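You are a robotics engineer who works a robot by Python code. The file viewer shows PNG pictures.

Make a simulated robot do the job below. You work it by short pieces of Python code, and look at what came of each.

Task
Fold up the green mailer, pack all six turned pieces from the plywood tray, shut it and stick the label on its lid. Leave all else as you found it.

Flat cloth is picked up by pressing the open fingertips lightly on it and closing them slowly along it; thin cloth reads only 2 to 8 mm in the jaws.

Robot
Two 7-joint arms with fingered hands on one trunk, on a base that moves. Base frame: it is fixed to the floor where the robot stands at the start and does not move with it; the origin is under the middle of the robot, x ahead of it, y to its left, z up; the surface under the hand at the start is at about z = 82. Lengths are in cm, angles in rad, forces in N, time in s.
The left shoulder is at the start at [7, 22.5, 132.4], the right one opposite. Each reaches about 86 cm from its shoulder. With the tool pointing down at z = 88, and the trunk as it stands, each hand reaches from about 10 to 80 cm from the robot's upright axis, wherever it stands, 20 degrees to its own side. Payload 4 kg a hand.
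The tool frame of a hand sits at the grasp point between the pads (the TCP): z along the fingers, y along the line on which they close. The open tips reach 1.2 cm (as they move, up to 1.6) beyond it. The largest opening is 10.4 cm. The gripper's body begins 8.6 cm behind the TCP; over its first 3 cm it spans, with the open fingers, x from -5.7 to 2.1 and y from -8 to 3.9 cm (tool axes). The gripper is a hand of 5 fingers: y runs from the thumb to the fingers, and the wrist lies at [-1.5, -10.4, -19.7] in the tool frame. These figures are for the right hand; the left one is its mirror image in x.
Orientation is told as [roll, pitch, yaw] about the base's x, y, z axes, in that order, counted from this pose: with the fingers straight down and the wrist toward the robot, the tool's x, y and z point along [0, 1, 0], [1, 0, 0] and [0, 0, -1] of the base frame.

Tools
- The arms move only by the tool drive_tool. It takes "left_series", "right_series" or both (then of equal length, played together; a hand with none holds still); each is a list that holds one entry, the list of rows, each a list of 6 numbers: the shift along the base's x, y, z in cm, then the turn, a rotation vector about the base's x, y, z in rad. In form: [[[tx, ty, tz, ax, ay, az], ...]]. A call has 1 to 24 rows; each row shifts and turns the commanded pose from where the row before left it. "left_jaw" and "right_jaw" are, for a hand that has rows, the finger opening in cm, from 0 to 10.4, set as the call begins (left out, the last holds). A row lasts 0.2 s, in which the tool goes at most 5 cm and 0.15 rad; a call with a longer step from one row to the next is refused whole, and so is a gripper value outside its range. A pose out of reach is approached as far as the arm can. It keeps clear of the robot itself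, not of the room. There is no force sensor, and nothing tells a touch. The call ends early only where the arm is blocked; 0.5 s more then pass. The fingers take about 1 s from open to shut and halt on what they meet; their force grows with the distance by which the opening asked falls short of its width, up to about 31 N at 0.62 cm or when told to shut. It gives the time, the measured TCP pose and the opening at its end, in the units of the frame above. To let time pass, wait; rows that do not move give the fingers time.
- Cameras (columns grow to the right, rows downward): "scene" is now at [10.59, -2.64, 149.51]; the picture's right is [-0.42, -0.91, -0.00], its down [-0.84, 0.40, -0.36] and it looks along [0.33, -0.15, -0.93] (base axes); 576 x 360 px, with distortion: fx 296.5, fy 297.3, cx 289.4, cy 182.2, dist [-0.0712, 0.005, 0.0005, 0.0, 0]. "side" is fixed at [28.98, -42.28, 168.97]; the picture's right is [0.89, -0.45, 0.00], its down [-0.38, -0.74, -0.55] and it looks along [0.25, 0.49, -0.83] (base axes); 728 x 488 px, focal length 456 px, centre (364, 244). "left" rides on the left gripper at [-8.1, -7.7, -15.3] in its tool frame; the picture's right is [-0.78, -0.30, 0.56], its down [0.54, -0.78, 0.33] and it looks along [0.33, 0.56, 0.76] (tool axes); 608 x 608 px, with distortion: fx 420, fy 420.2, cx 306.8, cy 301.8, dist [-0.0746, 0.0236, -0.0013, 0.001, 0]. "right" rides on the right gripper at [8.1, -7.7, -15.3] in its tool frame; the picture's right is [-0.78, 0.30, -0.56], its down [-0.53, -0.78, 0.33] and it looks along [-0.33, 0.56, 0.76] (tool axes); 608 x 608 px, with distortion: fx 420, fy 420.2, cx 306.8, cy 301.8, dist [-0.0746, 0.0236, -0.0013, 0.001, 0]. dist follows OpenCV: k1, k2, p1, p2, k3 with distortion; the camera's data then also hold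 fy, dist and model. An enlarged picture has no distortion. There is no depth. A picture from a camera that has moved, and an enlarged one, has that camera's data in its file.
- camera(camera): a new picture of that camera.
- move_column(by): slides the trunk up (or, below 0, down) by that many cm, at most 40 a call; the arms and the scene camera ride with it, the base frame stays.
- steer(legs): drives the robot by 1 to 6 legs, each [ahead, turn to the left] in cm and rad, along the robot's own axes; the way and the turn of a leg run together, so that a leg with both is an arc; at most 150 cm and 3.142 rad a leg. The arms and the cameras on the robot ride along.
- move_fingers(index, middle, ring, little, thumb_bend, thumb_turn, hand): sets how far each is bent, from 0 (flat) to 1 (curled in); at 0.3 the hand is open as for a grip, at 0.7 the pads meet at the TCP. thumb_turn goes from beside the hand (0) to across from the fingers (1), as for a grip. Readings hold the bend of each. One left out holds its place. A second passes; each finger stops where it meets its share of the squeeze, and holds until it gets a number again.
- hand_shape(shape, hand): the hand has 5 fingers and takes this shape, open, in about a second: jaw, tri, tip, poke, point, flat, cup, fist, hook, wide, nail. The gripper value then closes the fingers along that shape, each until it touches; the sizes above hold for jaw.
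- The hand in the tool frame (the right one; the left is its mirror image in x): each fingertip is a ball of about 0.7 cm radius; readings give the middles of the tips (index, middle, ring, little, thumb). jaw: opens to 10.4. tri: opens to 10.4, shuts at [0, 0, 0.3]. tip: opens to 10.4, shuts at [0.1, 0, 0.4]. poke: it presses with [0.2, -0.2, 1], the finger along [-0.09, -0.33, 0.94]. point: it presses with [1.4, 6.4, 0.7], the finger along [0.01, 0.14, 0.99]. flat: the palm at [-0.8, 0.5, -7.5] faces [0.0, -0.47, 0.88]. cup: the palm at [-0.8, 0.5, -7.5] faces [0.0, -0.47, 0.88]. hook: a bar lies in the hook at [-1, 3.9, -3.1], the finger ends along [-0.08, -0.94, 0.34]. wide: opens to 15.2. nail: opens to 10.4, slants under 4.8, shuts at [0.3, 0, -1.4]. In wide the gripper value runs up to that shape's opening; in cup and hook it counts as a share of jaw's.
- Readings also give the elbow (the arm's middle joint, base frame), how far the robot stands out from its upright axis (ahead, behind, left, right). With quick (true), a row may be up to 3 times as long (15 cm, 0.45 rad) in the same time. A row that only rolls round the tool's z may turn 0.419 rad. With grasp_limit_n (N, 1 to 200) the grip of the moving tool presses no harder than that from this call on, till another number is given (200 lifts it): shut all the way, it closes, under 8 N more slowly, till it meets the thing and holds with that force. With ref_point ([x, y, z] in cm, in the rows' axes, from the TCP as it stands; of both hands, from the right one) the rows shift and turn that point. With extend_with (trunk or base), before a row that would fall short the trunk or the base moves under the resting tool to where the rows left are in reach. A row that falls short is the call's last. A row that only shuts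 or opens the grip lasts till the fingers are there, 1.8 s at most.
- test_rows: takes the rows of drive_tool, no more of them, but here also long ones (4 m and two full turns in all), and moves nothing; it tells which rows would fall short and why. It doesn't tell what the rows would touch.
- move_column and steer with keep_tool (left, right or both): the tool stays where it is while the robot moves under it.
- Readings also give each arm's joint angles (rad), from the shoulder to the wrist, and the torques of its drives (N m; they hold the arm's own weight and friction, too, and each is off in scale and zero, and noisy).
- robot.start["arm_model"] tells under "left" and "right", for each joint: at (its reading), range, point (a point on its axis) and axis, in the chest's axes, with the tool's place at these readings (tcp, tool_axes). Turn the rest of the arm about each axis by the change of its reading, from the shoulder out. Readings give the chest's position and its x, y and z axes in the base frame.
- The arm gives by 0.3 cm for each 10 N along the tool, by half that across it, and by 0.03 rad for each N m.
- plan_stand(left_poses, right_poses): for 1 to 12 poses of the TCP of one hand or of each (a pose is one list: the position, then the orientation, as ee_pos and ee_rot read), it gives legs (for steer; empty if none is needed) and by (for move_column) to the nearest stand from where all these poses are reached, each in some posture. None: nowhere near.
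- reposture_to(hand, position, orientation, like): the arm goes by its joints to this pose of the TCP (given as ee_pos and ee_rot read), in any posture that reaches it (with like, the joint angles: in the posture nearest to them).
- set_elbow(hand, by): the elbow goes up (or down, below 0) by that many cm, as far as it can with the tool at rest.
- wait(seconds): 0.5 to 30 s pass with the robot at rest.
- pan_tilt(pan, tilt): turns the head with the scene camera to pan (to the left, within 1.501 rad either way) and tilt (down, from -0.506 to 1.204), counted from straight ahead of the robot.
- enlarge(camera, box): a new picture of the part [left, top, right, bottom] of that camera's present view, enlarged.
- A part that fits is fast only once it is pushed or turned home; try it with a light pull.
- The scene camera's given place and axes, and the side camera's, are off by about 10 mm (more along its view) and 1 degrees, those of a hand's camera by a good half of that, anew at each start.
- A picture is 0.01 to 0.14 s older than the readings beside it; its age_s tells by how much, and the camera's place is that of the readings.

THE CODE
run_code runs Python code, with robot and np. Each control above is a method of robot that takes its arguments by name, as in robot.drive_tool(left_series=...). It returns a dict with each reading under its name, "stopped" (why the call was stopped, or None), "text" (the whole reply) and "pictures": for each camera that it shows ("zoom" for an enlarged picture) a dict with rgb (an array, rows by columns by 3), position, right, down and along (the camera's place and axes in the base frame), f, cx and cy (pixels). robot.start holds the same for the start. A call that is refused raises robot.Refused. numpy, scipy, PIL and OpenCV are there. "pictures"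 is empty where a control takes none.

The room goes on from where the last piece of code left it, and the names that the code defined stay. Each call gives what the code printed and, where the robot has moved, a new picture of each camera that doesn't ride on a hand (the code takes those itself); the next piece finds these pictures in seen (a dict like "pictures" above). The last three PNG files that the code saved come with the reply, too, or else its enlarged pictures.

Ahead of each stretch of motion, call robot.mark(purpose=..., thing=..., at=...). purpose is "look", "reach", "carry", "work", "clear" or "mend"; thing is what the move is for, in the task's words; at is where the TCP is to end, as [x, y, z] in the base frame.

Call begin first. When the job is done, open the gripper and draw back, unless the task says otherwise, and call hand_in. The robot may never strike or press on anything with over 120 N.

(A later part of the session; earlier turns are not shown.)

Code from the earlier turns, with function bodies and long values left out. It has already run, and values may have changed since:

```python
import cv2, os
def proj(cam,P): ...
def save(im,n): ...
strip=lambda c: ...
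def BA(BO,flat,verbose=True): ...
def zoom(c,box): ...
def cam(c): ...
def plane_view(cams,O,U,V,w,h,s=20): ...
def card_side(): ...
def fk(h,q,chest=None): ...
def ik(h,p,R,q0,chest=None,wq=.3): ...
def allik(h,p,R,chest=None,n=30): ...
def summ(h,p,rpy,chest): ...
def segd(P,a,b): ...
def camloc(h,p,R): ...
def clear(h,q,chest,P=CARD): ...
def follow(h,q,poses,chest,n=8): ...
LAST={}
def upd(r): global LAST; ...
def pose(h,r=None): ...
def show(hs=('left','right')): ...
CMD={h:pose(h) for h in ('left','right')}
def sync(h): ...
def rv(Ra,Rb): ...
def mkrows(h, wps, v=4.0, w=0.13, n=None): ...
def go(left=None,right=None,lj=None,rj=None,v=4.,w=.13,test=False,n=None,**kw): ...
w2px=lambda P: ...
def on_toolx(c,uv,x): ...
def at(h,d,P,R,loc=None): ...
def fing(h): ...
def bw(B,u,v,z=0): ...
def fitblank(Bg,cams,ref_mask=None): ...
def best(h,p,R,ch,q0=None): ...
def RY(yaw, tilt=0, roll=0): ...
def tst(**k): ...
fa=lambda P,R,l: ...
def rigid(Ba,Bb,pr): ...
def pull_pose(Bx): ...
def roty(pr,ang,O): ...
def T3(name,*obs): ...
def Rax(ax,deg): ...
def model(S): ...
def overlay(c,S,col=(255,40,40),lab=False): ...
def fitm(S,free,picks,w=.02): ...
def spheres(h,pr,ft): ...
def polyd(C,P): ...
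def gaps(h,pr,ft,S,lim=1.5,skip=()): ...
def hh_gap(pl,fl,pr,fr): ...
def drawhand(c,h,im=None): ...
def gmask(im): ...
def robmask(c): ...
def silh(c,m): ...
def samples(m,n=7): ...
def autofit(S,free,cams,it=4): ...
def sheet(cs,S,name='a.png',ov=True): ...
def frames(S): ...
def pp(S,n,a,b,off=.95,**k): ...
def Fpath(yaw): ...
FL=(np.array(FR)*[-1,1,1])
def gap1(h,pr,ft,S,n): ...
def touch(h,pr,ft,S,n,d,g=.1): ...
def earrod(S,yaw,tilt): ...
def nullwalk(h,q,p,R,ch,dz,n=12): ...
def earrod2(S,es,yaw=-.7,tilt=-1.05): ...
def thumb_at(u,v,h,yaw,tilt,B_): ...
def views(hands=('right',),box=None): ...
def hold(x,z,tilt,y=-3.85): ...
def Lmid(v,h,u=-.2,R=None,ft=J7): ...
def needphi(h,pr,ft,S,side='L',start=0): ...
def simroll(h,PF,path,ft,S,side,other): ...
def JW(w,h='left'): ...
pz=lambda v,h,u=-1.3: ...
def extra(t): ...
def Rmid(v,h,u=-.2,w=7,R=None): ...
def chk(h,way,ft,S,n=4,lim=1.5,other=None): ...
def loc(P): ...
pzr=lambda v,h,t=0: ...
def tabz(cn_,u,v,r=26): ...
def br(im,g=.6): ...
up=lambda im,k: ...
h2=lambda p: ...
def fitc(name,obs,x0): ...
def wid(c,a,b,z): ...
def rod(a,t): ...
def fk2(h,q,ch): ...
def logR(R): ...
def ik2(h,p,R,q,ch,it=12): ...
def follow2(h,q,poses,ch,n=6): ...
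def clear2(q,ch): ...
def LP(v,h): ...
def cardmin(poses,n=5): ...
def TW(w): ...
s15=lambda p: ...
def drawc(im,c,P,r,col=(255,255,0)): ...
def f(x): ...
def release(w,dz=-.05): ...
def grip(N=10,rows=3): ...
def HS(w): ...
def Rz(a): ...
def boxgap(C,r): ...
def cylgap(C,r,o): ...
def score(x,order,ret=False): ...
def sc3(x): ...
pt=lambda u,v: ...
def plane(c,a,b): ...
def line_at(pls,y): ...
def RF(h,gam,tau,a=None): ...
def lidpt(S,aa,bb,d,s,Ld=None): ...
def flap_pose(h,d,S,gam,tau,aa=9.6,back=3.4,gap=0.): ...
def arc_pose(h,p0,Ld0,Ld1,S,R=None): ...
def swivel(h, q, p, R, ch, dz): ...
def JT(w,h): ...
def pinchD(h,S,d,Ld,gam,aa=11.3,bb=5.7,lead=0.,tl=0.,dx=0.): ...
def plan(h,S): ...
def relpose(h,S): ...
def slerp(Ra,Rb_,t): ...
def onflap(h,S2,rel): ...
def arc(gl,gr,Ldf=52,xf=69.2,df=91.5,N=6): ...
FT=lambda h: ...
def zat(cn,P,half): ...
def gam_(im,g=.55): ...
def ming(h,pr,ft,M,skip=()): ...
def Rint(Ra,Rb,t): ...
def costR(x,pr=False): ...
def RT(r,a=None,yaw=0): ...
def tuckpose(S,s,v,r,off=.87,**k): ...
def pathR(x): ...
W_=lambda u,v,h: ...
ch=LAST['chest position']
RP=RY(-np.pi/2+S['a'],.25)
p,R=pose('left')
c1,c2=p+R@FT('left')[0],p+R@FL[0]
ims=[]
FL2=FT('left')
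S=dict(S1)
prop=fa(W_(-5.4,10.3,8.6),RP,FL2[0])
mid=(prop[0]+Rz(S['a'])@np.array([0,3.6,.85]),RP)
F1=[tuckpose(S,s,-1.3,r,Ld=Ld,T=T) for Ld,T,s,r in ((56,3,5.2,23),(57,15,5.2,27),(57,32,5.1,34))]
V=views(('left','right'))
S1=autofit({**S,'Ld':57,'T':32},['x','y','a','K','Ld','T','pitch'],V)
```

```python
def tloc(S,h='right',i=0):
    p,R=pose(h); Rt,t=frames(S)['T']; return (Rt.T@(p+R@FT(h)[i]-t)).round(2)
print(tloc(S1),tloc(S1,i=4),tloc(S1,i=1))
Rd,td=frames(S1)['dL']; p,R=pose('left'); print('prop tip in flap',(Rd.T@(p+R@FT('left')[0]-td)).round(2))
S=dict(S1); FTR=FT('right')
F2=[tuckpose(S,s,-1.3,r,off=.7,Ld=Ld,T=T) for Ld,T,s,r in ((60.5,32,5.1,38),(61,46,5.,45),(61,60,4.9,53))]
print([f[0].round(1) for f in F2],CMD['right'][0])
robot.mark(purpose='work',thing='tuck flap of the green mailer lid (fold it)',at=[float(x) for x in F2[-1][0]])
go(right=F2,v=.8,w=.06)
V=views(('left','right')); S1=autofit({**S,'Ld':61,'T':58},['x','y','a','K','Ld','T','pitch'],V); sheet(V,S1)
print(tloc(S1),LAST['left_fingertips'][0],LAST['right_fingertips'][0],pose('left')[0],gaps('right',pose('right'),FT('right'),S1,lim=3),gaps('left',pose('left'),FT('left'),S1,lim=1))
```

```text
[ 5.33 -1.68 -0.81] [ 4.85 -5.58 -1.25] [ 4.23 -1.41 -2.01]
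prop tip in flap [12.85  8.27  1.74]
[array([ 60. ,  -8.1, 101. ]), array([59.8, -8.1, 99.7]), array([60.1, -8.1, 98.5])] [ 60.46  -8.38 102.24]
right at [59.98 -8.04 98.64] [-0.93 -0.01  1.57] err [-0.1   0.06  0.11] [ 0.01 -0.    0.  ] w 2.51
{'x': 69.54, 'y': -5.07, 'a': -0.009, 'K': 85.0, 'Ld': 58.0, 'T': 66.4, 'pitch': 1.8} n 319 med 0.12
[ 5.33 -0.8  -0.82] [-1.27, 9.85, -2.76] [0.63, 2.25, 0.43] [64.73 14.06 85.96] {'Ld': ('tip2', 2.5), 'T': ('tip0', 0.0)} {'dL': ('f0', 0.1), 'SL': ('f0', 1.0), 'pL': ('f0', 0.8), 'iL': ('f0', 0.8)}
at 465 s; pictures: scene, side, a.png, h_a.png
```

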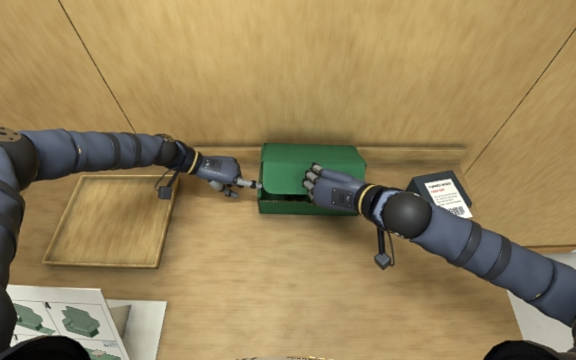

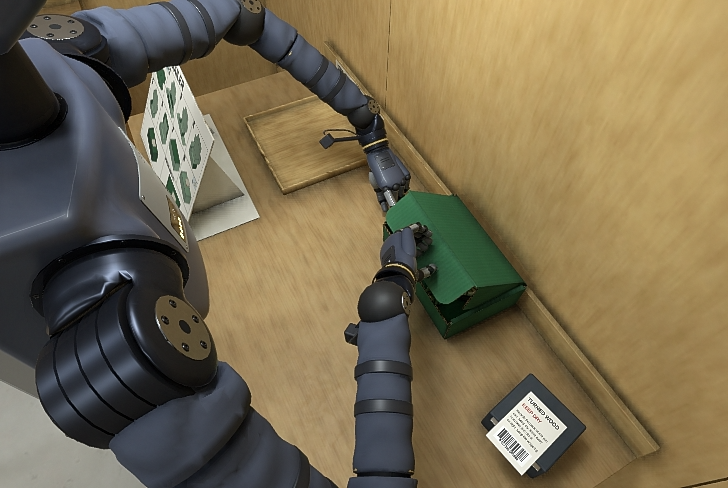

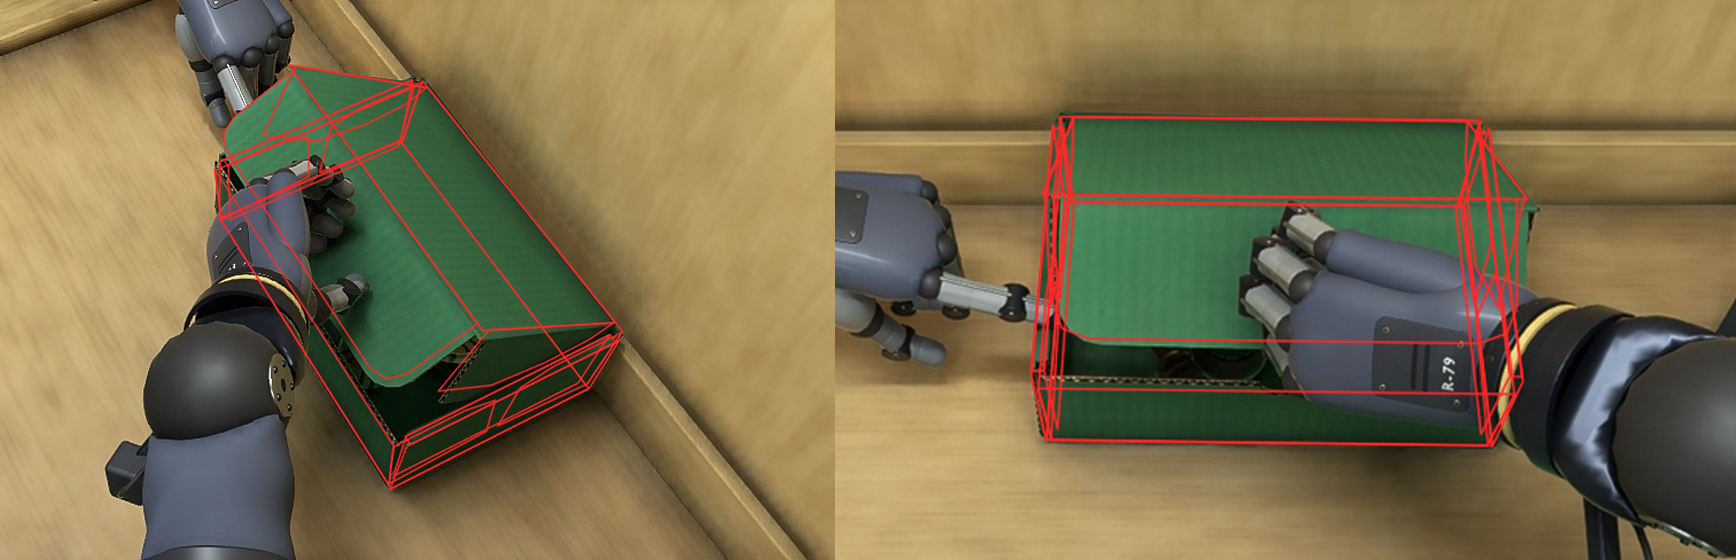

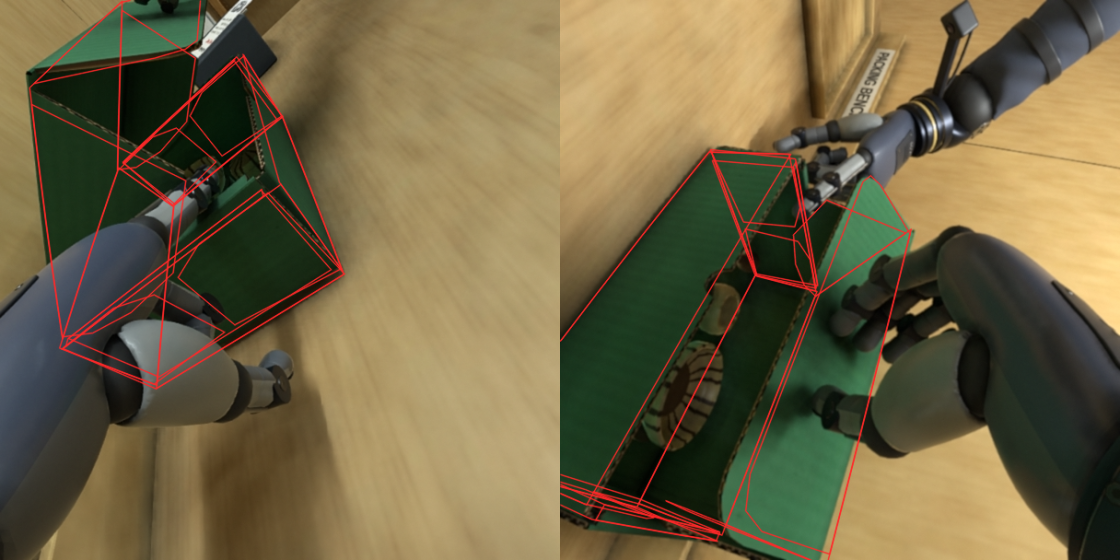

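```python
V=views(('left','right'))
S1=autofit({**S1,'pitch':0,'x':69.3,'F':85},['x','y','a','K','Ld','T','F'],V)
S2=autofit(S1,['x','y','a','K','Ld','T','F'],V[:2]); 
save(np.hstack([cv2.resize(gam_(overlay(c,S1),.7),(int(800*c['rgb'].shape[1]/c['rgb'].shape[0]),800),interpolation=cv2.INTER_AREA) for c in (V[0],zoom('right',[0,130,480,608]))]),'a.png')
print(tloc(S1),tloc(S2))
```

```text
{'x': 69.43, 'y': -5.06, 'a': -0.008, 'K': 85.0, 'Ld': 58.8, 'T': 65.8, 'F': 83.4} n 321 med 0.15
{'x': 69.41, 'y': -5.06, 'a': -0.01, 'K': 84.0, 'Ld': 59.8, 'T': 55.5, 'F': 83.6} n 157 med 0.08
[ 5.61 -0.79 -0.87] [ 5.74 -0.81  0.08]
at 465 s; pictures: a.png
```

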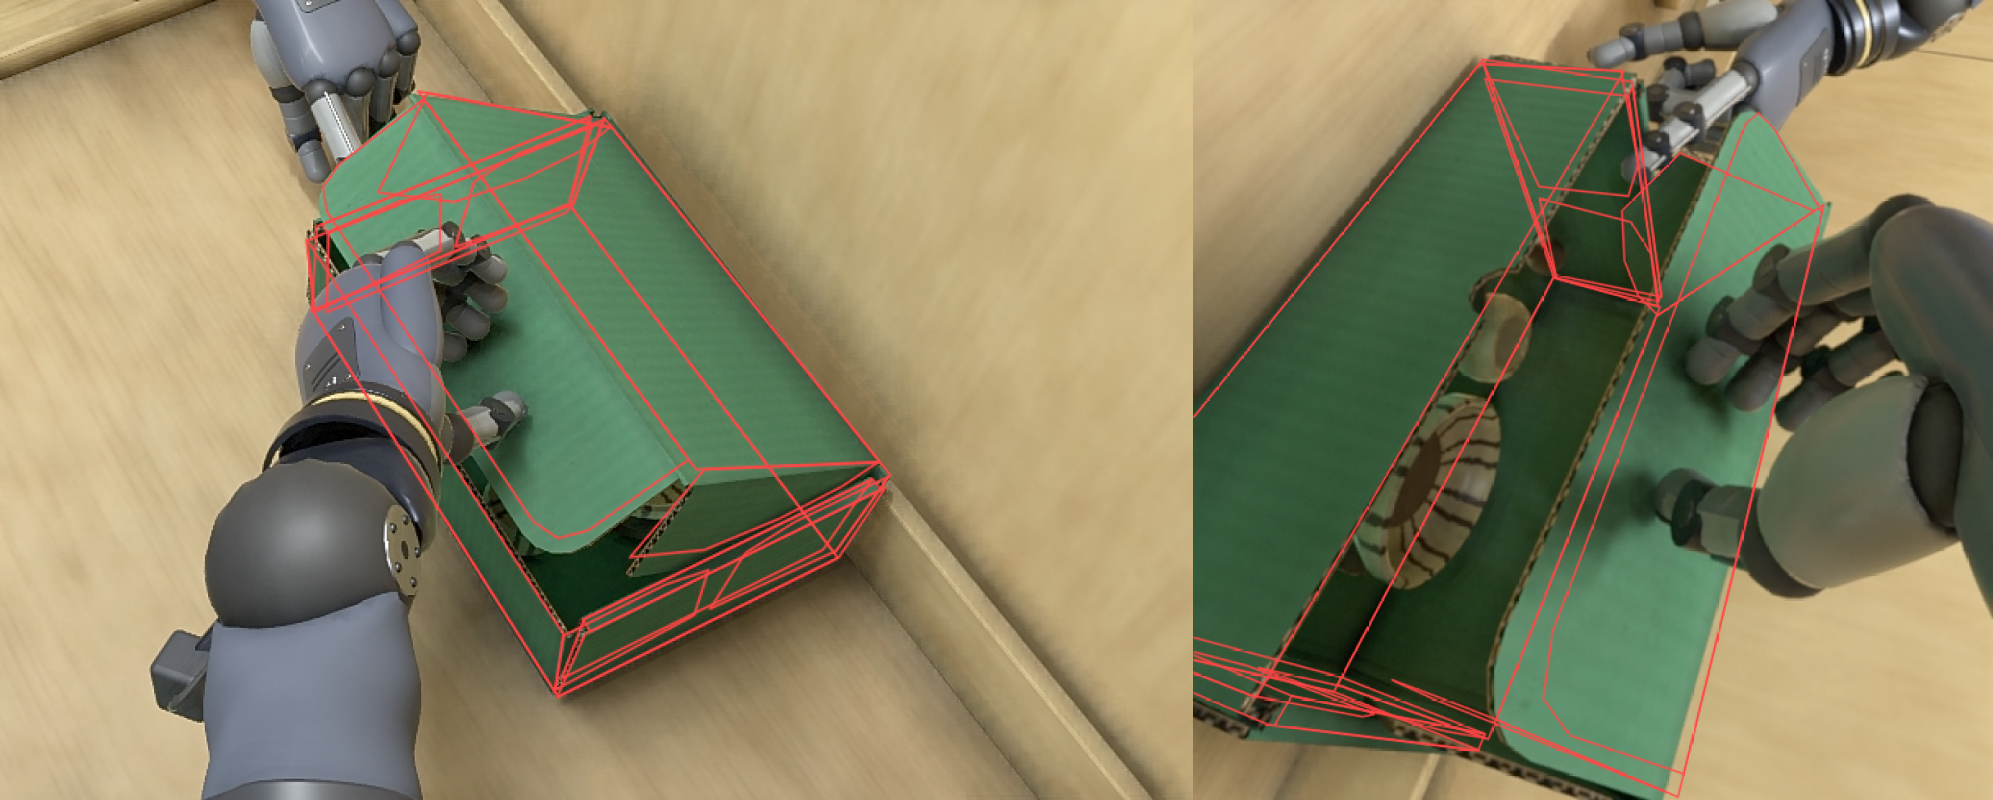

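```python
S2=autofit({**S1,'roll':1.5,'z':.35},['x','y','z','a','K','Ld','T','F','roll','pitch'],V); sheet(V,S2); print(tloc(S2),gaps('left',pose('left'),FT('left'),S2,lim=1))
```

```text
{'x': 69.24, 'y': -5.03, 'z': 0.49, 'a': -0.004, 'K': 85.2, 'Ld': 60.1, 'T': 68.7, 'F': 85.6, 'roll': 1.4, 'pitch': 0.7} n 302 med 0.08
[ 4.97 -0.43 -0.92] {'dL': ('f0', 0.2), 'eFL': ('f0', 0.2), 'SL': ('f0', 0.1), 'pL': ('f0', -0.1), 'iL': ('f0', -0.1)}
at 465 s; pictures: a.png, h_a.png
```

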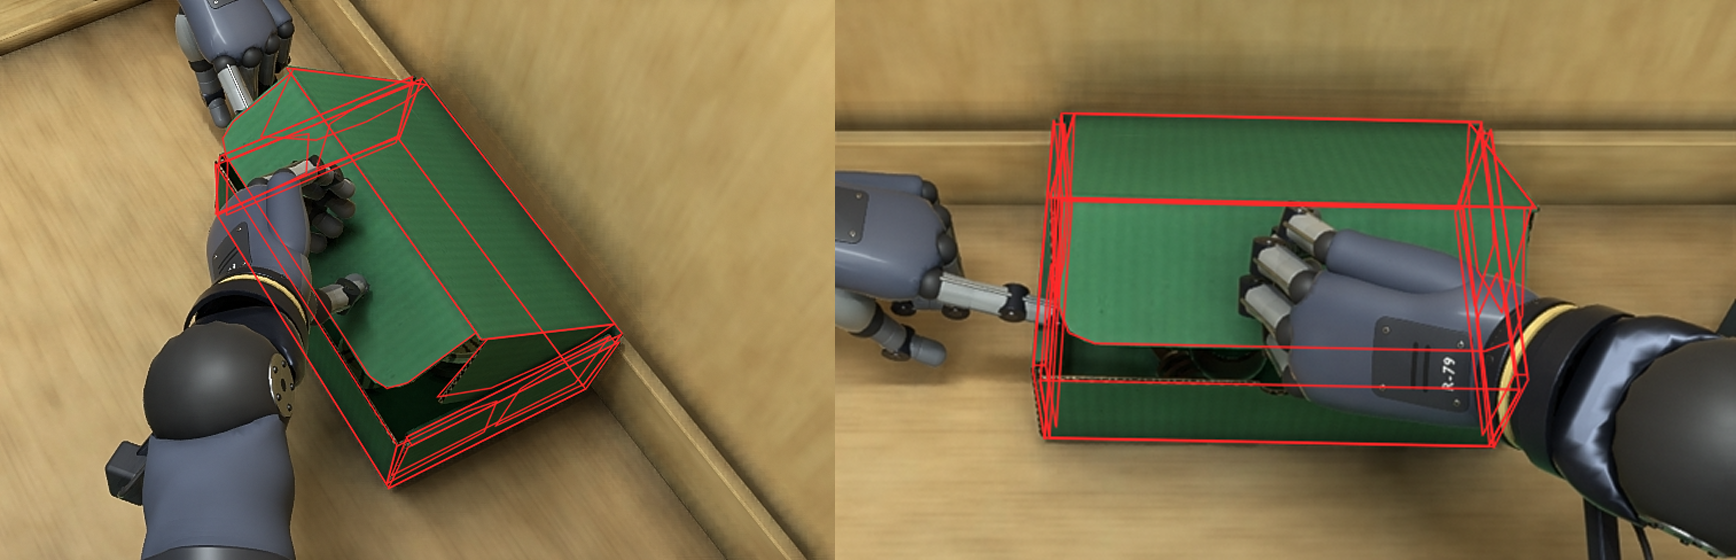

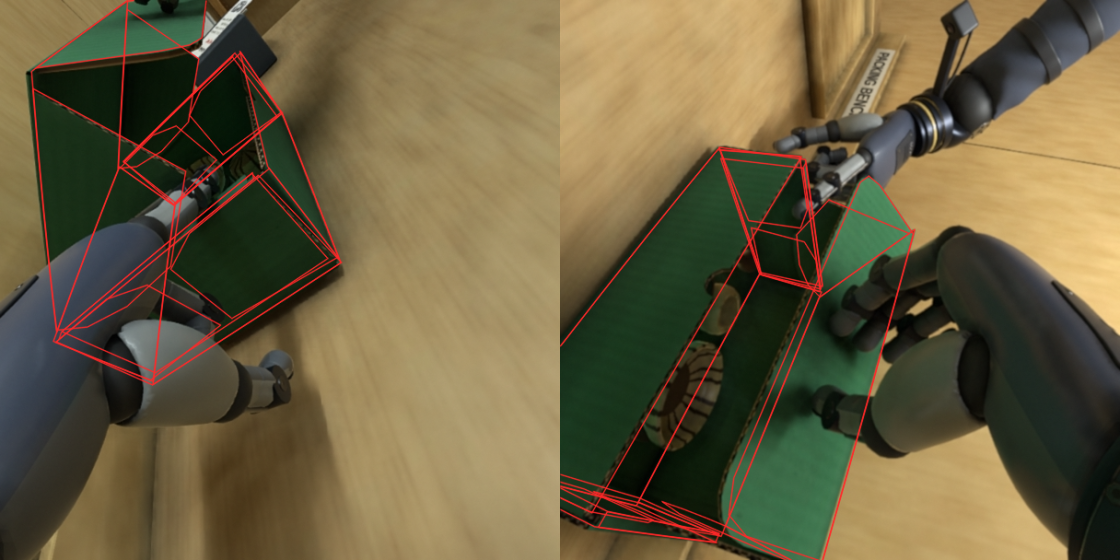

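```python
S=dict(S2); S.update(z=.15,roll=.3,pitch=.2,x=69.3,K=85.3,Ld=58.8,F=84.5); FTR=FT('right')
F3=[tuckpose(S,s,-.7,r,off=.8,Ld=Ld,T=T) for Ld,T,s,r in ((58.8,78,5.,58),(58.5,88,4.8,64),(58,99,4.6,70))]
print([f[0].round(1) for f in F3],CMD['right'][0])
robot.mark(purpose='work',thing='tuck flap of the green mailer lid (fold it)',at=[float(x) for x in F3[-1][0]])
go(right=F3,v=.7,w=.06)
V=views(('left','right')); S1=autofit({**S,'Ld':58,'T':97},['x','y','z','a','K','Ld','T','F','roll','pitch'],V); sheet(V,S1)
print(tloc(S1),LAST['left_fingertips'][0],LAST['right_fingertips'][0],pose('left')[0],gaps('right',pose('right'),FT('right'),S1,lim=3),gaps('left',pose('left'),FT('left'),S1,lim=3))
```

```text
[array([60.7, -8. , 98. ]), array([61.3, -8. , 97.5]), array([62.1, -8. , 97.2])] [60.08 -8.1  98.53]
right at [61.67 -7.9  97.08] [-1.22 -0.01  1.57] err [-0.4   0.12 -0.11] [ 0.01 -0.    0.01] w 2.43
{'x': 69.46, 'y': -5.08, 'z': 0.4, 'a': 0.003, 'K': 85.4, 'Ld': 57.3, 'T': 99.1, 'F': 85.2, 'roll': 2.0, 'pitch': 1.5} n 318 med 0.07
[ 4.99 -0.21 -1.  ] [-1.43, 10.25, -3.36] [0.56, 2.11, 0.36] [64.78 14.13 85.99] {'Ld': ('tip2', 1.6), 'T': ('tip0', 0.2)} {'F': ('tip0', 2.9), 'T': ('tip0', 2.5), 'dL': ('f0', 0.4), 'eFL': ('f0', 0.6), 'SL': ('f0', 0.5), 'pL': ('f0', 0.4), 'iL': ('f0', 0.4)}
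at 466 s; pictures: scene, side, a.png, h_a.png
```

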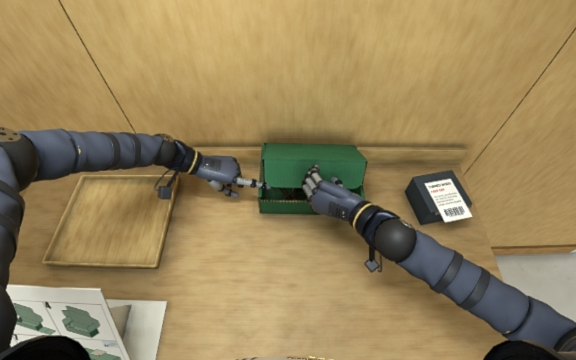

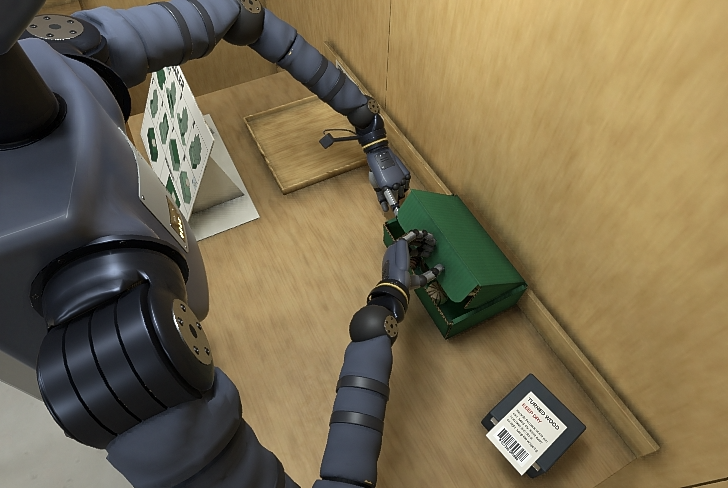

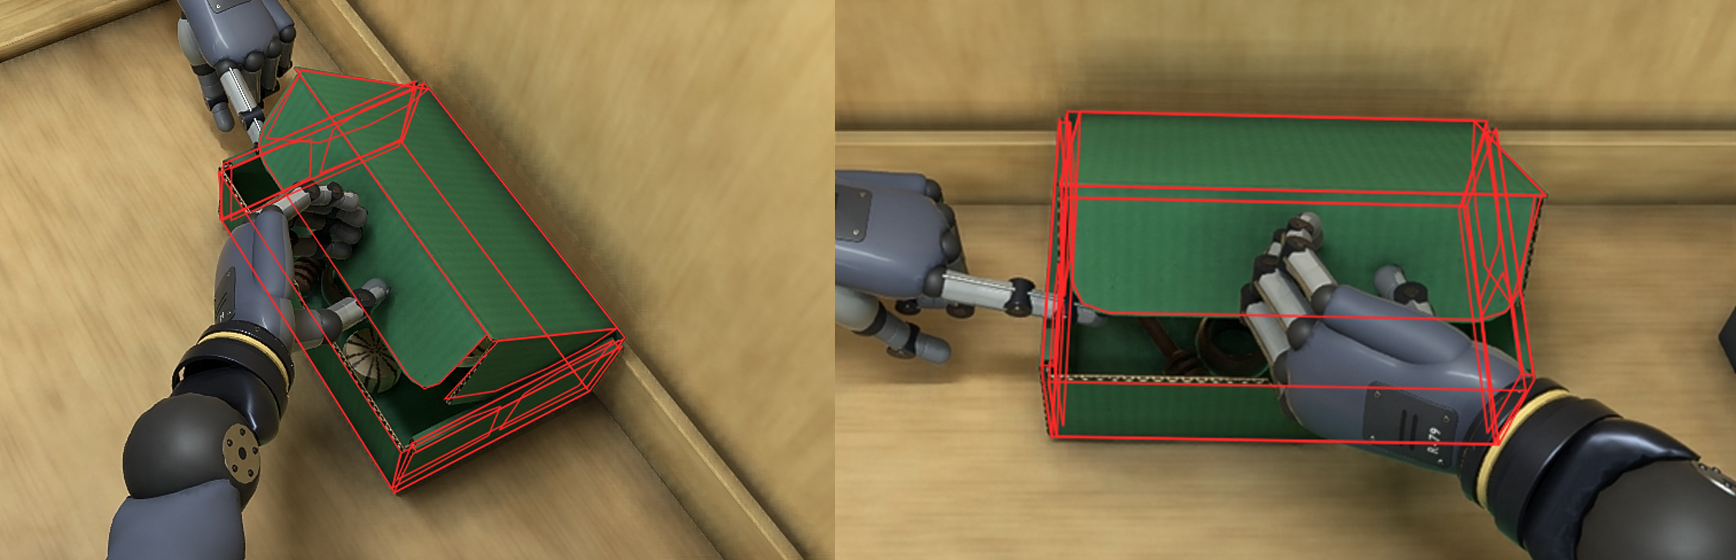

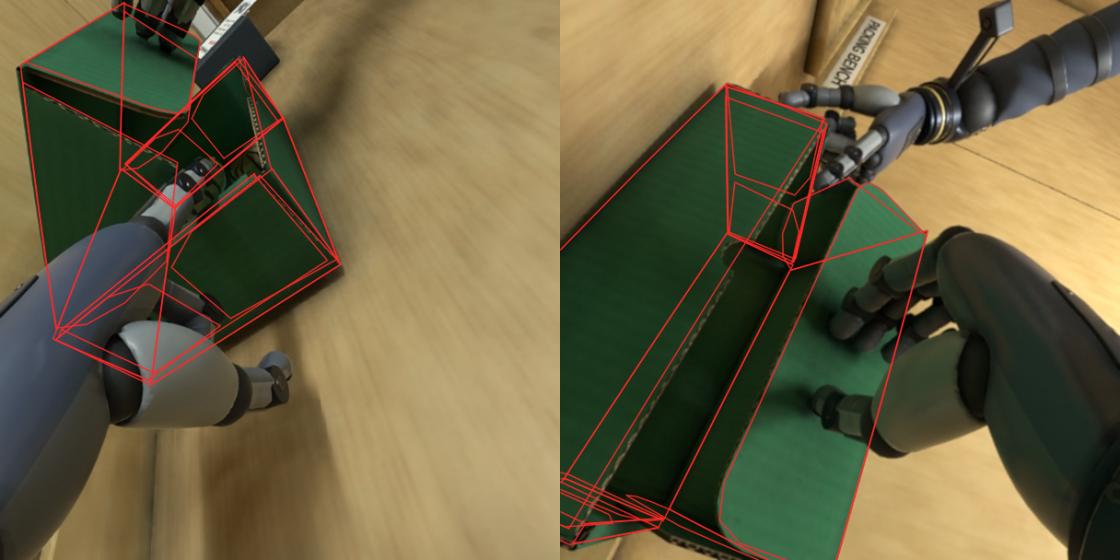

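```python
print(LAST['left_bend'],LAST['left_joint torques'],LAST['right_joint torques'])
z=zoom('left',[130,110,400,380]); z2=zoom('right',[230,100,370,240]); z3=zat('scene',W_(-4,12.5,9),25)
save(np.hstack([cv2.resize(gam_(c['rgb'],.6),(640,640),interpolation=cv2.INTER_AREA) for c in (z,z2,z3)]),'a.png')
save(gam_(cam('left')['rgb'],.6),'b.png')
```

```text
[0.0, 1.0, 1.0, 1.0, 0.78, 0.98] [17.13, 2.2, 5.93, -0.59, 1.25, 0.48, 0.17] [6.9, 3.76, 4.12, 4.04, -0.38, 0.37, -0.09]
at 466 s; pictures: a.png, b.png
```

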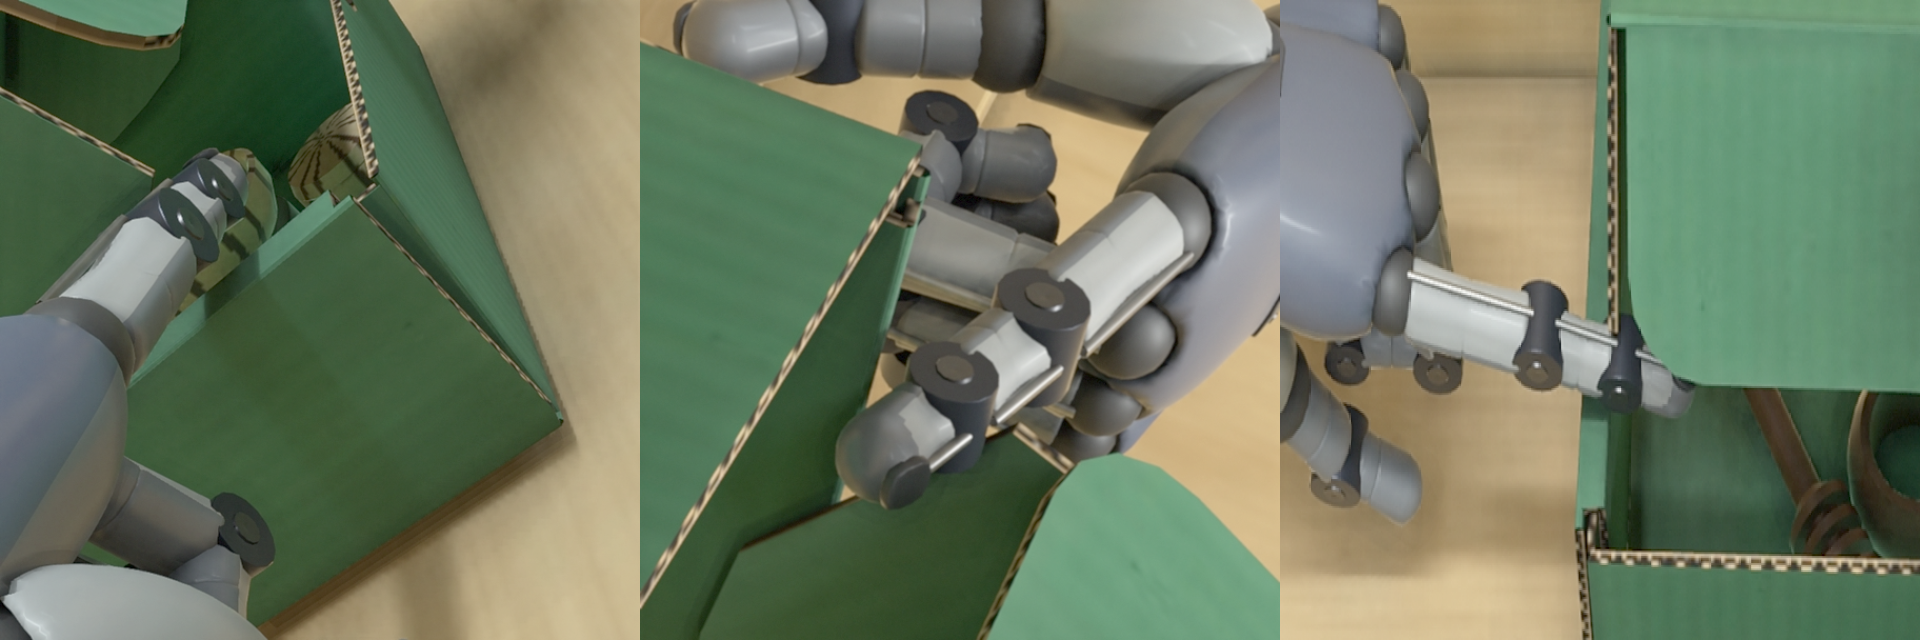

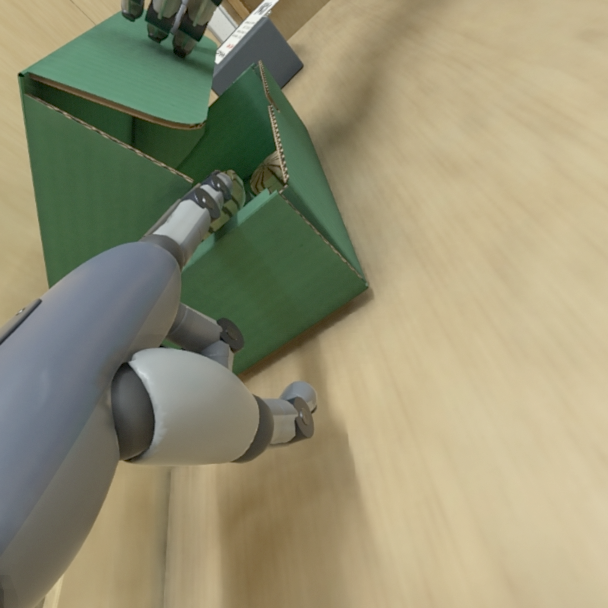

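```python
S=dict(S1); S.update(z=0,roll=0,pitch=0,x=69.35,K=85.4,Ld=57,T=98,F=84.5,dL=89,dR=89); fl=frames(S)['floor']
pl0,Rl0=CMD['left']; FLh=FT('left')
OUT=[(pl0+[-.5,.7,-.35],Rl0),(pl0+[-1.0,2.4,0],Rl0),(pl0+[-1.1,5.,1.6],Rl0)]
print('hyper');chk('left',OUT,FLh,S,n=2,lim=1.2)
print('normal');chk('left',OUT,FL2,S,n=2,lim=1.2)
RV=RY(-np.pi/2+S['a'],0); FTL=JT(4,'left')
def lidpose(S,a,v,off=.85,**k): return fa(pp(S,'Ld',a,v,off,**k),RV,FTL[0])
hov=lidpose(S,13.3,4.5,off=2.4)
UP=[(pl0+[0,5.,9],Rint(Rl0,RV,.3)),(np.array([hov[0][0]-1.5,hov[0][1]+7,hov[0][2]+.5]),Rint(Rl0,RV,.75)),hov]
print('up'); chk('left',OUT+UP,FTL,S,n=3,lim=2,other=(pose('right'),FT('right')))
print('up straight finger'); chk('left',OUT+UP[:1],FL2,S,n=3,lim=2)
for q,e,a in follow2('left',np.array(LAST['left_joint angles']),OUT+UP+[lidpose(S,14,4.5,Ld=96)],ch,1): print(q.round(2),round(e,2),fk2('left',q,ch)[2][3].round(1),round(float(clear2(q,ch)),1))
print(hov[0])
```

```text
hyper
[64.6 14.3 85.8] {'dL': ('f0', 0.2), 'eFL': ('f0', 1.1), 'SL': ('f0', 1.0), 'pL': ('f0', 0.8), 'iL': ('f0', 0.8)} 
[64.4 14.7 85.6] {'dL': ('tip0', 0.6), 'eFL': ('f0', 0.9), 'SL': ('f0', 0.7), 'pL': ('f0', 0.7), 'iL': ('f0', 0.7)} 
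[64.1 15.5 85.8] {'dL': ('tip0', 0.7), 'eFL': ('tip0', 1.0), 'SL': ('tip0', 0.9), 'pL': ('tip0', 0.8), 'iL': ('tip0', 0.8)} 
[63.9 16.4 85.9] {'dL': ('tip0', 0.8), 'eFL': ('tip0', 1.2), 'SL': ('tip0', 1.0), 'pL': ('tip0', 0.9), 'iL': ('tip0', 0.9)} 
normal
[64.6 14.3 85.8] {'dL': ('f0', 0.4), 'eFL': ('f0', 0.8), 'SL': ('f0', 0.6), 'pL': ('tip0', 0.5), 'iL': ('tip0', 0.5)} 
[64.4 14.7 85.6] {'dL': ('f0', 0.8), 'eFL': ('tip0', 0.4), 'SL': ('f0', 0.4), 'pL': ('tip0', 0.1), 'iL': ('tip0', 0.1)} 
[64.1 15.5 85.8] {'dL': ('tip0', 1.2), 'eFL': ('tip0', 0.4), 'SL': ('tip0', 0.2), 'pL': ('tip0', 0.0), 'iL': ('tip0', 0.0)} 
[63.9 16.4 85.9] {'eFL': ('tip0', 0.2), 'SL': ('tip0', 0.1), 'pL': ('tip0', -0.1), 'iL': ('tip0', -0.0)} 
[63.8 17.7 86.7] {'SL': ('tip0', 1.0), 'pL': ('tip0', 1.0)} 
up
[64.7 14.2 85.8] {'eFL': ('f1', 1.4), 'SL': ('f1', 1.0), 'pL': ('f1', 1.2), 'iL': ('f1', 1.7)} 
[64.6 14.5 85.7] {'eFL': ('f1', 1.6), 'SL': ('f1', 1.2), 'pL': ('f1', 1.4), 'iL': ('f1', 1.9)} 
[64.4 14.7 85.6] {'eFL': ('f1', 1.9), 'SL': ('f1', 1.5), 'pL': ('f1', 1.7), 'table': ('tip4', 1.9)} 
[67.4 12.3 98.9] {'Ld': ('f0', 1.1), 'T': ('f0', 1.7), 'dL': ('f0', 1.1)} 
[ 68.7   9.  100.9] {'Ld': ('tip0', 1.2), 'T': ('tip0', 2.0), 'dL': ('tip0', 1.3)} 
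[ 69.2   6.7 100.8] {'Ld': ('tip0', 1.3)} 
[ 69.7   4.4 100.6] {'Ld': ('tip0', 1.5), 'dL': ('tip4', 1.8)} 
[ 70.2   2.  100.4] {'Ld': ('tip0', 1.6)} 
up straight finger
[64.7 14.2 85.8] {'dL': ('f0', 0.3), 'eFL': ('f0', 0.9), 'SL': ('f0', 0.7), 'pL': ('tip0', 0.6), 'iL': ('tip0', 0.6)} 
[64.6 14.5 85.7] {'dL': ('f0', 0.5), 'eFL': ('tip0', 0.7), 'SL': ('f0', 0.5), 'pL': ('tip0', 0.3), 'iL': ('tip0', 0.3)} 
[64.4 14.7 85.6] {'dL': ('f0', 0.8), 'eFL': ('tip0', 0.4), 'SL': ('f0', 0.4), 'pL': ('tip0', 0.1), 'iL': ('tip0', 0.1)} 
[64.2 15.3 85.7] {'dL': ('tip0', 1.0), 'eFL': ('tip0', 0.4), 'SL': ('tip0', 0.3), 'pL': ('tip0', 0.1), 'iL': ('tip0', 0.1)} 
[64.1 15.8 85.8] {'dL': ('tip0', 1.3), 'eFL': ('tip0', 0.2), 'SL': ('tip0', 0.2), 'pL': ('tip0', -0.1), 'iL': ('tip0', -0.1)} 
[63.9 16.4 85.9] {'dL': ('tip0', 1.5), 'eFL': ('tip0', 0.2), 'SL': ('tip0', 0.1), 'pL': ('tip0', -0.1), 'iL': ('tip0', -0.0)} 
[63.9 17.3 86.5] {'dL': ('tip0', 1.6), 'eFL': ('tip0', 0.9), 'SL': ('tip0', 0.6), 'pL': ('tip0', 0.6), 'iL': ('tip0', 0.9)} 
[63.8 18.1 87. ] {'dL': ('tip0', 2.0), 'eFL': ('tip0', 1.9), 'SL': ('tip0', 1.4), 'pL': ('tip0', 1.4), 'iL': ('tip0', 1.9)} 
[ 1.29  0.58 -2.17  1.1  -0.1   0.76  1.09] 0.01 [ 45.7  39.4 123.7] 12.5
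[ 1.3   0.63 -2.18  1.13 -0.11  0.77  1.08] 0.0 [ 45.   40.6 124.2] 12.7
[ 1.34  0.69 -2.19  1.16 -0.12  0.81  1.08] 0.0 [ 44.2  42.2 125.5] 13.5
[ 1.6   0.72 -2.31  1.34 -0.21  0.77  1.28] 0.0 [ 44.5  43.2 131.9] 18.0
[ 1.77  0.44 -2.37  1.32 -0.23  0.69  1.59] 0.0 [ 48.8  35.3 137.2] 20.5
[ 1.75  0.22 -2.38  1.18 -0.22  0.67  1.71] 0.02 [ 50.9  28.3 137. ] 20.5
[ 1.59  0.24 -2.4   1.28 -0.25  0.46  1.64] 0.0 [ 51.1  29.  131.8] 18.1
[ 70.18   2.02 100.44]
at 466 s; pictures: none, as the robot has not moved
```

```python
OUT=[(pl0+[-.5,.7,-.3],Rl0),(pl0+[-1.0,2.4,.25],Rl0),(pl0+[-1.1,5.,2.],Rl0)]
FTR=FT('right'); tr=tuckpose(S,4.8,-.3,70,off=.8,Ld=58.5,T=97); print(tr[0],CMD['right'][0])
robot.mark(purpose='clear',thing='left dust flap of the green mailer (draw the propping finger out)',at=[float(x) for x in OUT[-1][0]])
go(left=OUT,right=[tr],v=1.)
V=views(('left','right')); S1=autofit({**S,'Ld':58,'T':97},['x','y','z','a','K','Ld','T','F','roll','pitch'],V); sheet(V,S1)
print(tloc(S1),LAST['left_fingertips'][0],LAST['right_fingertips'][0],gaps('right',pose('right'),FT('right'),S1,lim=3),gaps('left',pose('left'),FT('left'),S1,lim=3))
```

```text
[61.92 -7.51 96.74] [62.07 -8.02 97.19]
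left at [63.83 19.04 87.95] [ 0.   -0.26 -1.56] err [0.04 0.05 0.  ] [-0. -0.  0.] w 9.0
right at [61.58 -7.69 96.64] [-1.22 -0.    1.57] err [-0.34 -0.18 -0.1 ] [ 0.  0. -0.] w 2.59
{'x': 69.49, 'y': -5.26, 'z': -0.0, 'a': 0.006, 'K': 86.2, 'Ld': 54.8, 'T': 99.9, 'F': 85.5, 'roll': -0.2, 'pitch': 2.1} n 337 med 0.09
[ 5.41 -0.31 -0.88] [-1.31, 9.61, -2.55] [0.56, 2.11, 0.36] {'Ld': ('tip2', 1.8), 'T': ('tip0', 0.1)} {'dL': ('tip0', 2.8)}
at 469 s; pictures: scene, side, a.png, h_a.png
```

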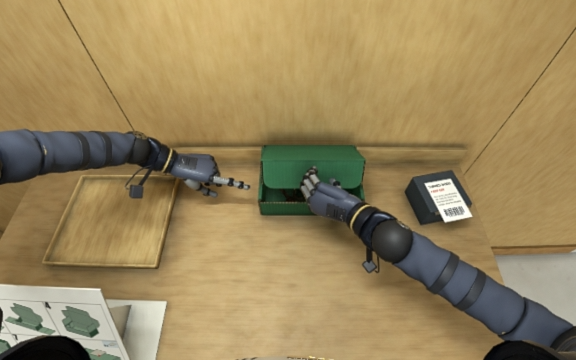

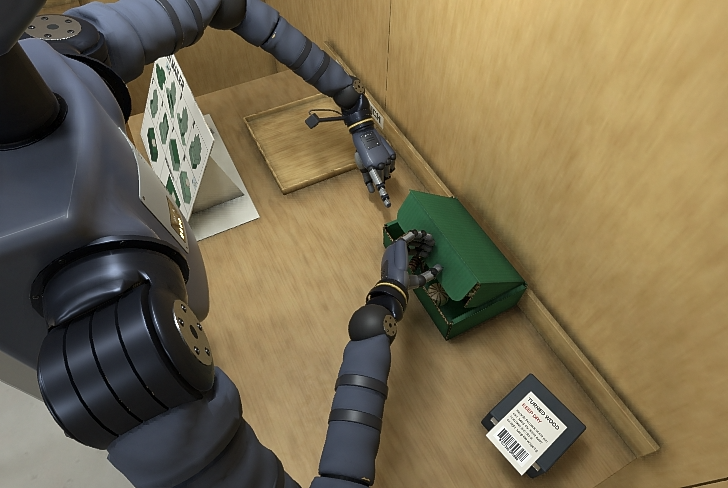

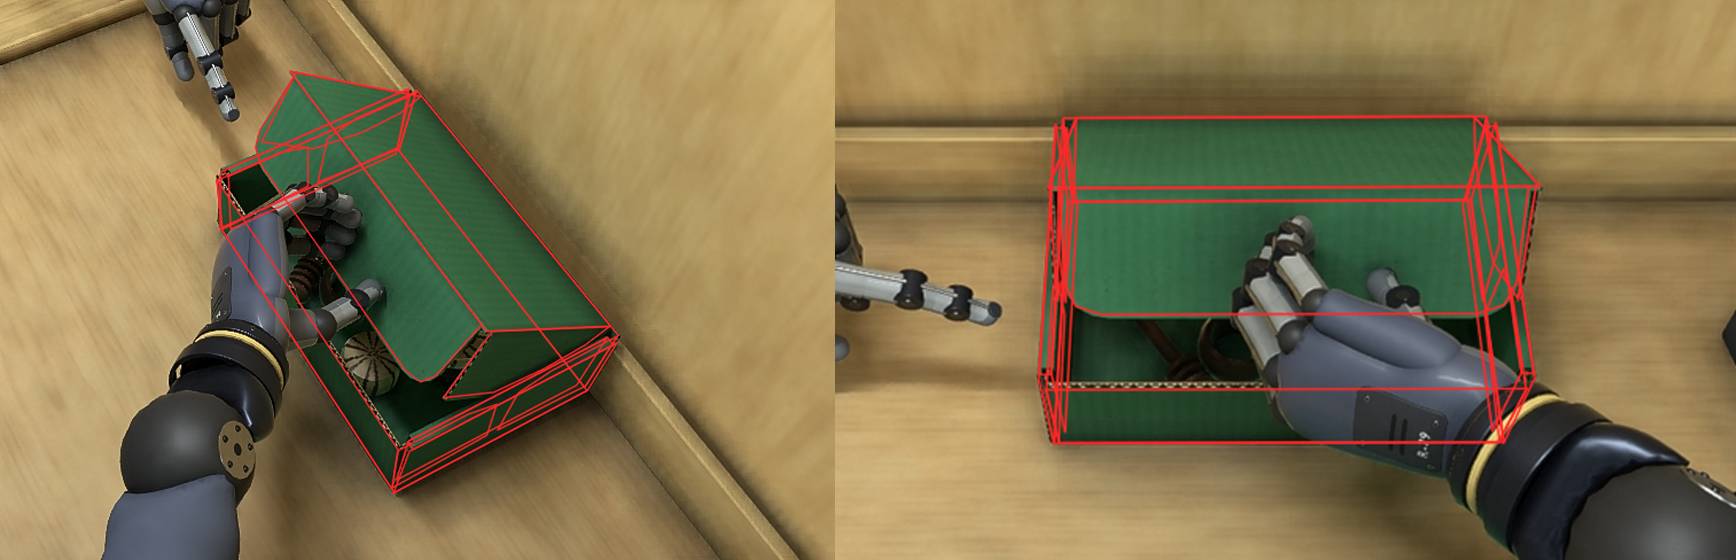

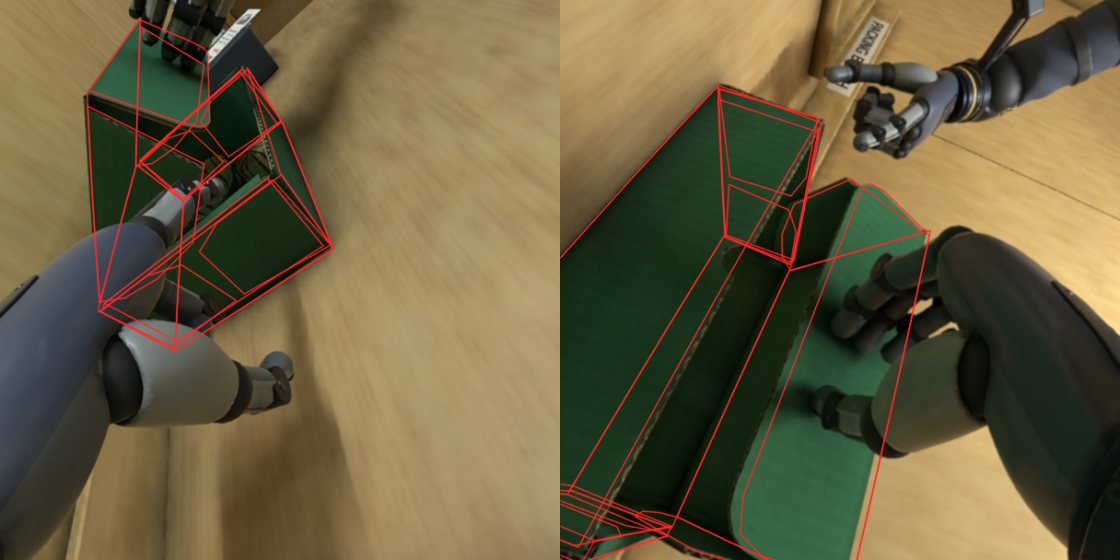

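```python
S=dict(S1); S.update(z=.1,roll=0,pitch=.8,x=69.42,F=84.8,K=86.,dL=89,dR=89)
def elev(S): return 180-S['K']-S['Ld']-S['pitch']
def LdE(S,e): return 180-S['K']-S['pitch']-e
S['Ld']=LdE(S,elev(S1)); print(elev(S1),tloc(S))
RV=RY(-np.pi/2+S['a'],0)
pl0,Rl0=CMD['left']; hov=lidpose(S,13.3,4.5,off=2.2); con=lidpose(S,13.3,4.5,off=.95)
UP=[(pl0+[1,0,8],Rint(Rl0,RV,.3)),(np.array([hov[0][0]-1.5,hov[0][1]+7.5,hov[0][2]+.8]),Rint(Rl0,RV,.75)),hov,con]
chk('left',UP,FTL,S,n=3,lim=2,other=(pose('right'),FT('right')))
FTR=FT('right')
ST=[(31,99,5.1,72),(26,98,4.8,74)]
DL=[lidpose(S,13.3,4.5,off=.8,Ld=LdE(S,e)) for e,T,s,r in ST]; DR=[tuckpose(S,s,-.3,r,off=.62,Ld=LdE(S,e),T=T) for e,T,s,r in ST]
print(CMD['right'][0],[d[0].round(2) for d in DR],con[0].round(2),[d[0].round(2) for d in DL])
for (e,T,s,r),a,b in zip(ST,DL,DR):
    S2={**S,'Ld':LdE(S,e),'T':T}; print(hh_gap(a,FTL,b,FTR),gaps('right',b,FTR,S2,lim=1.5),'tip',pp(S2,'T',7.1,0,0).round(2),'Ftop',pp(S2,'F',-7.75,0,0).round(2))
```

```text
36.858124233764514 [ 5.37 -0.27 -1.06]
[67.1 12.6 99.4] {'Ld': ('f0', 1.6), 'dL': ('f0', 1.6)} 
[ 68.3   9.3 101.2] {'Ld': ('tip0', 1.3), 'T': ('tip0', 2.0), 'dL': ('tip0', 1.3)} 
[ 68.8   6.8 100.9] {'Ld': ('tip0', 1.3)} 
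[ 69.3   4.3 100.7] {'Ld': ('tip0', 1.4), 'dL': ('tip4', 1.7)} 
[ 69.8   1.8 100.4] {'Ld': ('tip0', 1.4)} 
[ 69.5   1.8 100.1] {'Ld': ('tip0', 1.0)} 
[69.3  1.8 99.7] {'Ld': ('tip0', 0.6), 'dL': ('tip4', 1.9)} 
[69.   1.8 99.4] {'Ld': ('tip0', 0.1), 'dL': ('tip4', 1.6)} 
[61.92 -7.51 96.74] [array([61.51, -7.72, 95.03]), array([61.2 , -7.72, 93.87])] [69.03  1.84 99.4 ] [array([68.12,  1.83, 98.19]), array([67.5 ,  1.83, 97.21])]
('f0', 'tip2', 4.9) {'Ld': ('tip2', 1.3), 'T': ('tip0', -0.2)} tip [61.49 -5.31 92.3 ] Ftop [59.96 -5.32 89.89]
('f0', 'tip2', 4.7) {'Ld': ('tip2', 1.0), 'T': ('tip0', -0.2)} tip [61.26 -5.31 90.85] Ftop [59.96 -5.32 89.89]
at 469 s; pictures: none, as the robot has not moved
```

```python
DR=[tuckpose(S,s,-.3,r,off=.68,Ld=LdE(S,e),T=T) for e,T,s,r in ST]
robot.mark(purpose='reach',thing='green mailer lid',at=[float(x) for x in con[0]])
ok=go(left=UP,lj=4,v=2.2,w=.08)
print(LAST['left_fingertips'])
if ok and abs(LAST['left_fingertips'][0][1]-FTL[0][1])<.6:
    robot.mark(purpose='work',thing='green mailer lid (shut it, tuck inside the front wall)',at=[float(x) for x in DL[-1][0]])
    go(left=DL,right=DR,v=.6,w=.04)
V=views(('left','right')); S1=autofit({**S,'Ld':LdE(S,26),'T':98},['x','y','z','a','K','Ld','T','F','pitch'],V); sheet(V,S1)
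print(elev(S1),tloc(S1),LAST['left_fingertips'][0],LAST['right_fingertips'][0],gaps('right',pose('right'),FT('right'),S1,lim=3),gaps('left',pose('left'),FT('left'),S1,lim=3))
print('tip',pp(S1,'T',7.1,0,0).round(2),'Ftop',pp(S1,'F',-7.75,0,0).round(2))
```

```text
left at [68.91  2.11 99.55] [-0.   -0.   -1.56] err [-0.12  0.27  0.15] [-0.  0.  0.] w 3.92
[[-0.65, 2.66, 0.36], [1.16, 2.68, 0.42], [2.78, 2.77, 0.07], [4.3, 2.96, -1.2], [0.01, -2.81, 0.36]]
left at [67.64  1.92 97.31] [ 0.   -0.01 -1.56] err [0.14 0.09 0.1 ] [-0. -0.  0.] w 3.85
right at [60.88 -7.73 93.66] [-1.28 -0.01  1.57] err [-0.27 -0.01 -0.22] [ 0.01  0.01 -0.  ] w 2.77
{'x': 69.42, 'y': -5.28, 'z': -0.08, 'a': 0.005, 'K': 85.3, 'Ld': 66.6, 'T': 98.0, 'F': 86.1, 'pitch': 1.5} n 281 med 0.06
26.60740784555262 [ 5.14 -0.37 -0.8 ] [-0.65, 2.66, 0.36] [0.51, 2.04, 0.42] {'F': ('tip0', 2.8), 'Ld': ('tip2', 1.4), 'T': ('tip0', 0.0)} {'Ld': ('tip0', 0.1), 'T': ('tip0', 2.6), 'dL': ('tip4', 1.4)}
tip [61.26 -5.32 90.95] Ftop [60.05 -5.32 89.61]
at 473 s; pictures: scene, side, a.png, h_a.png
```

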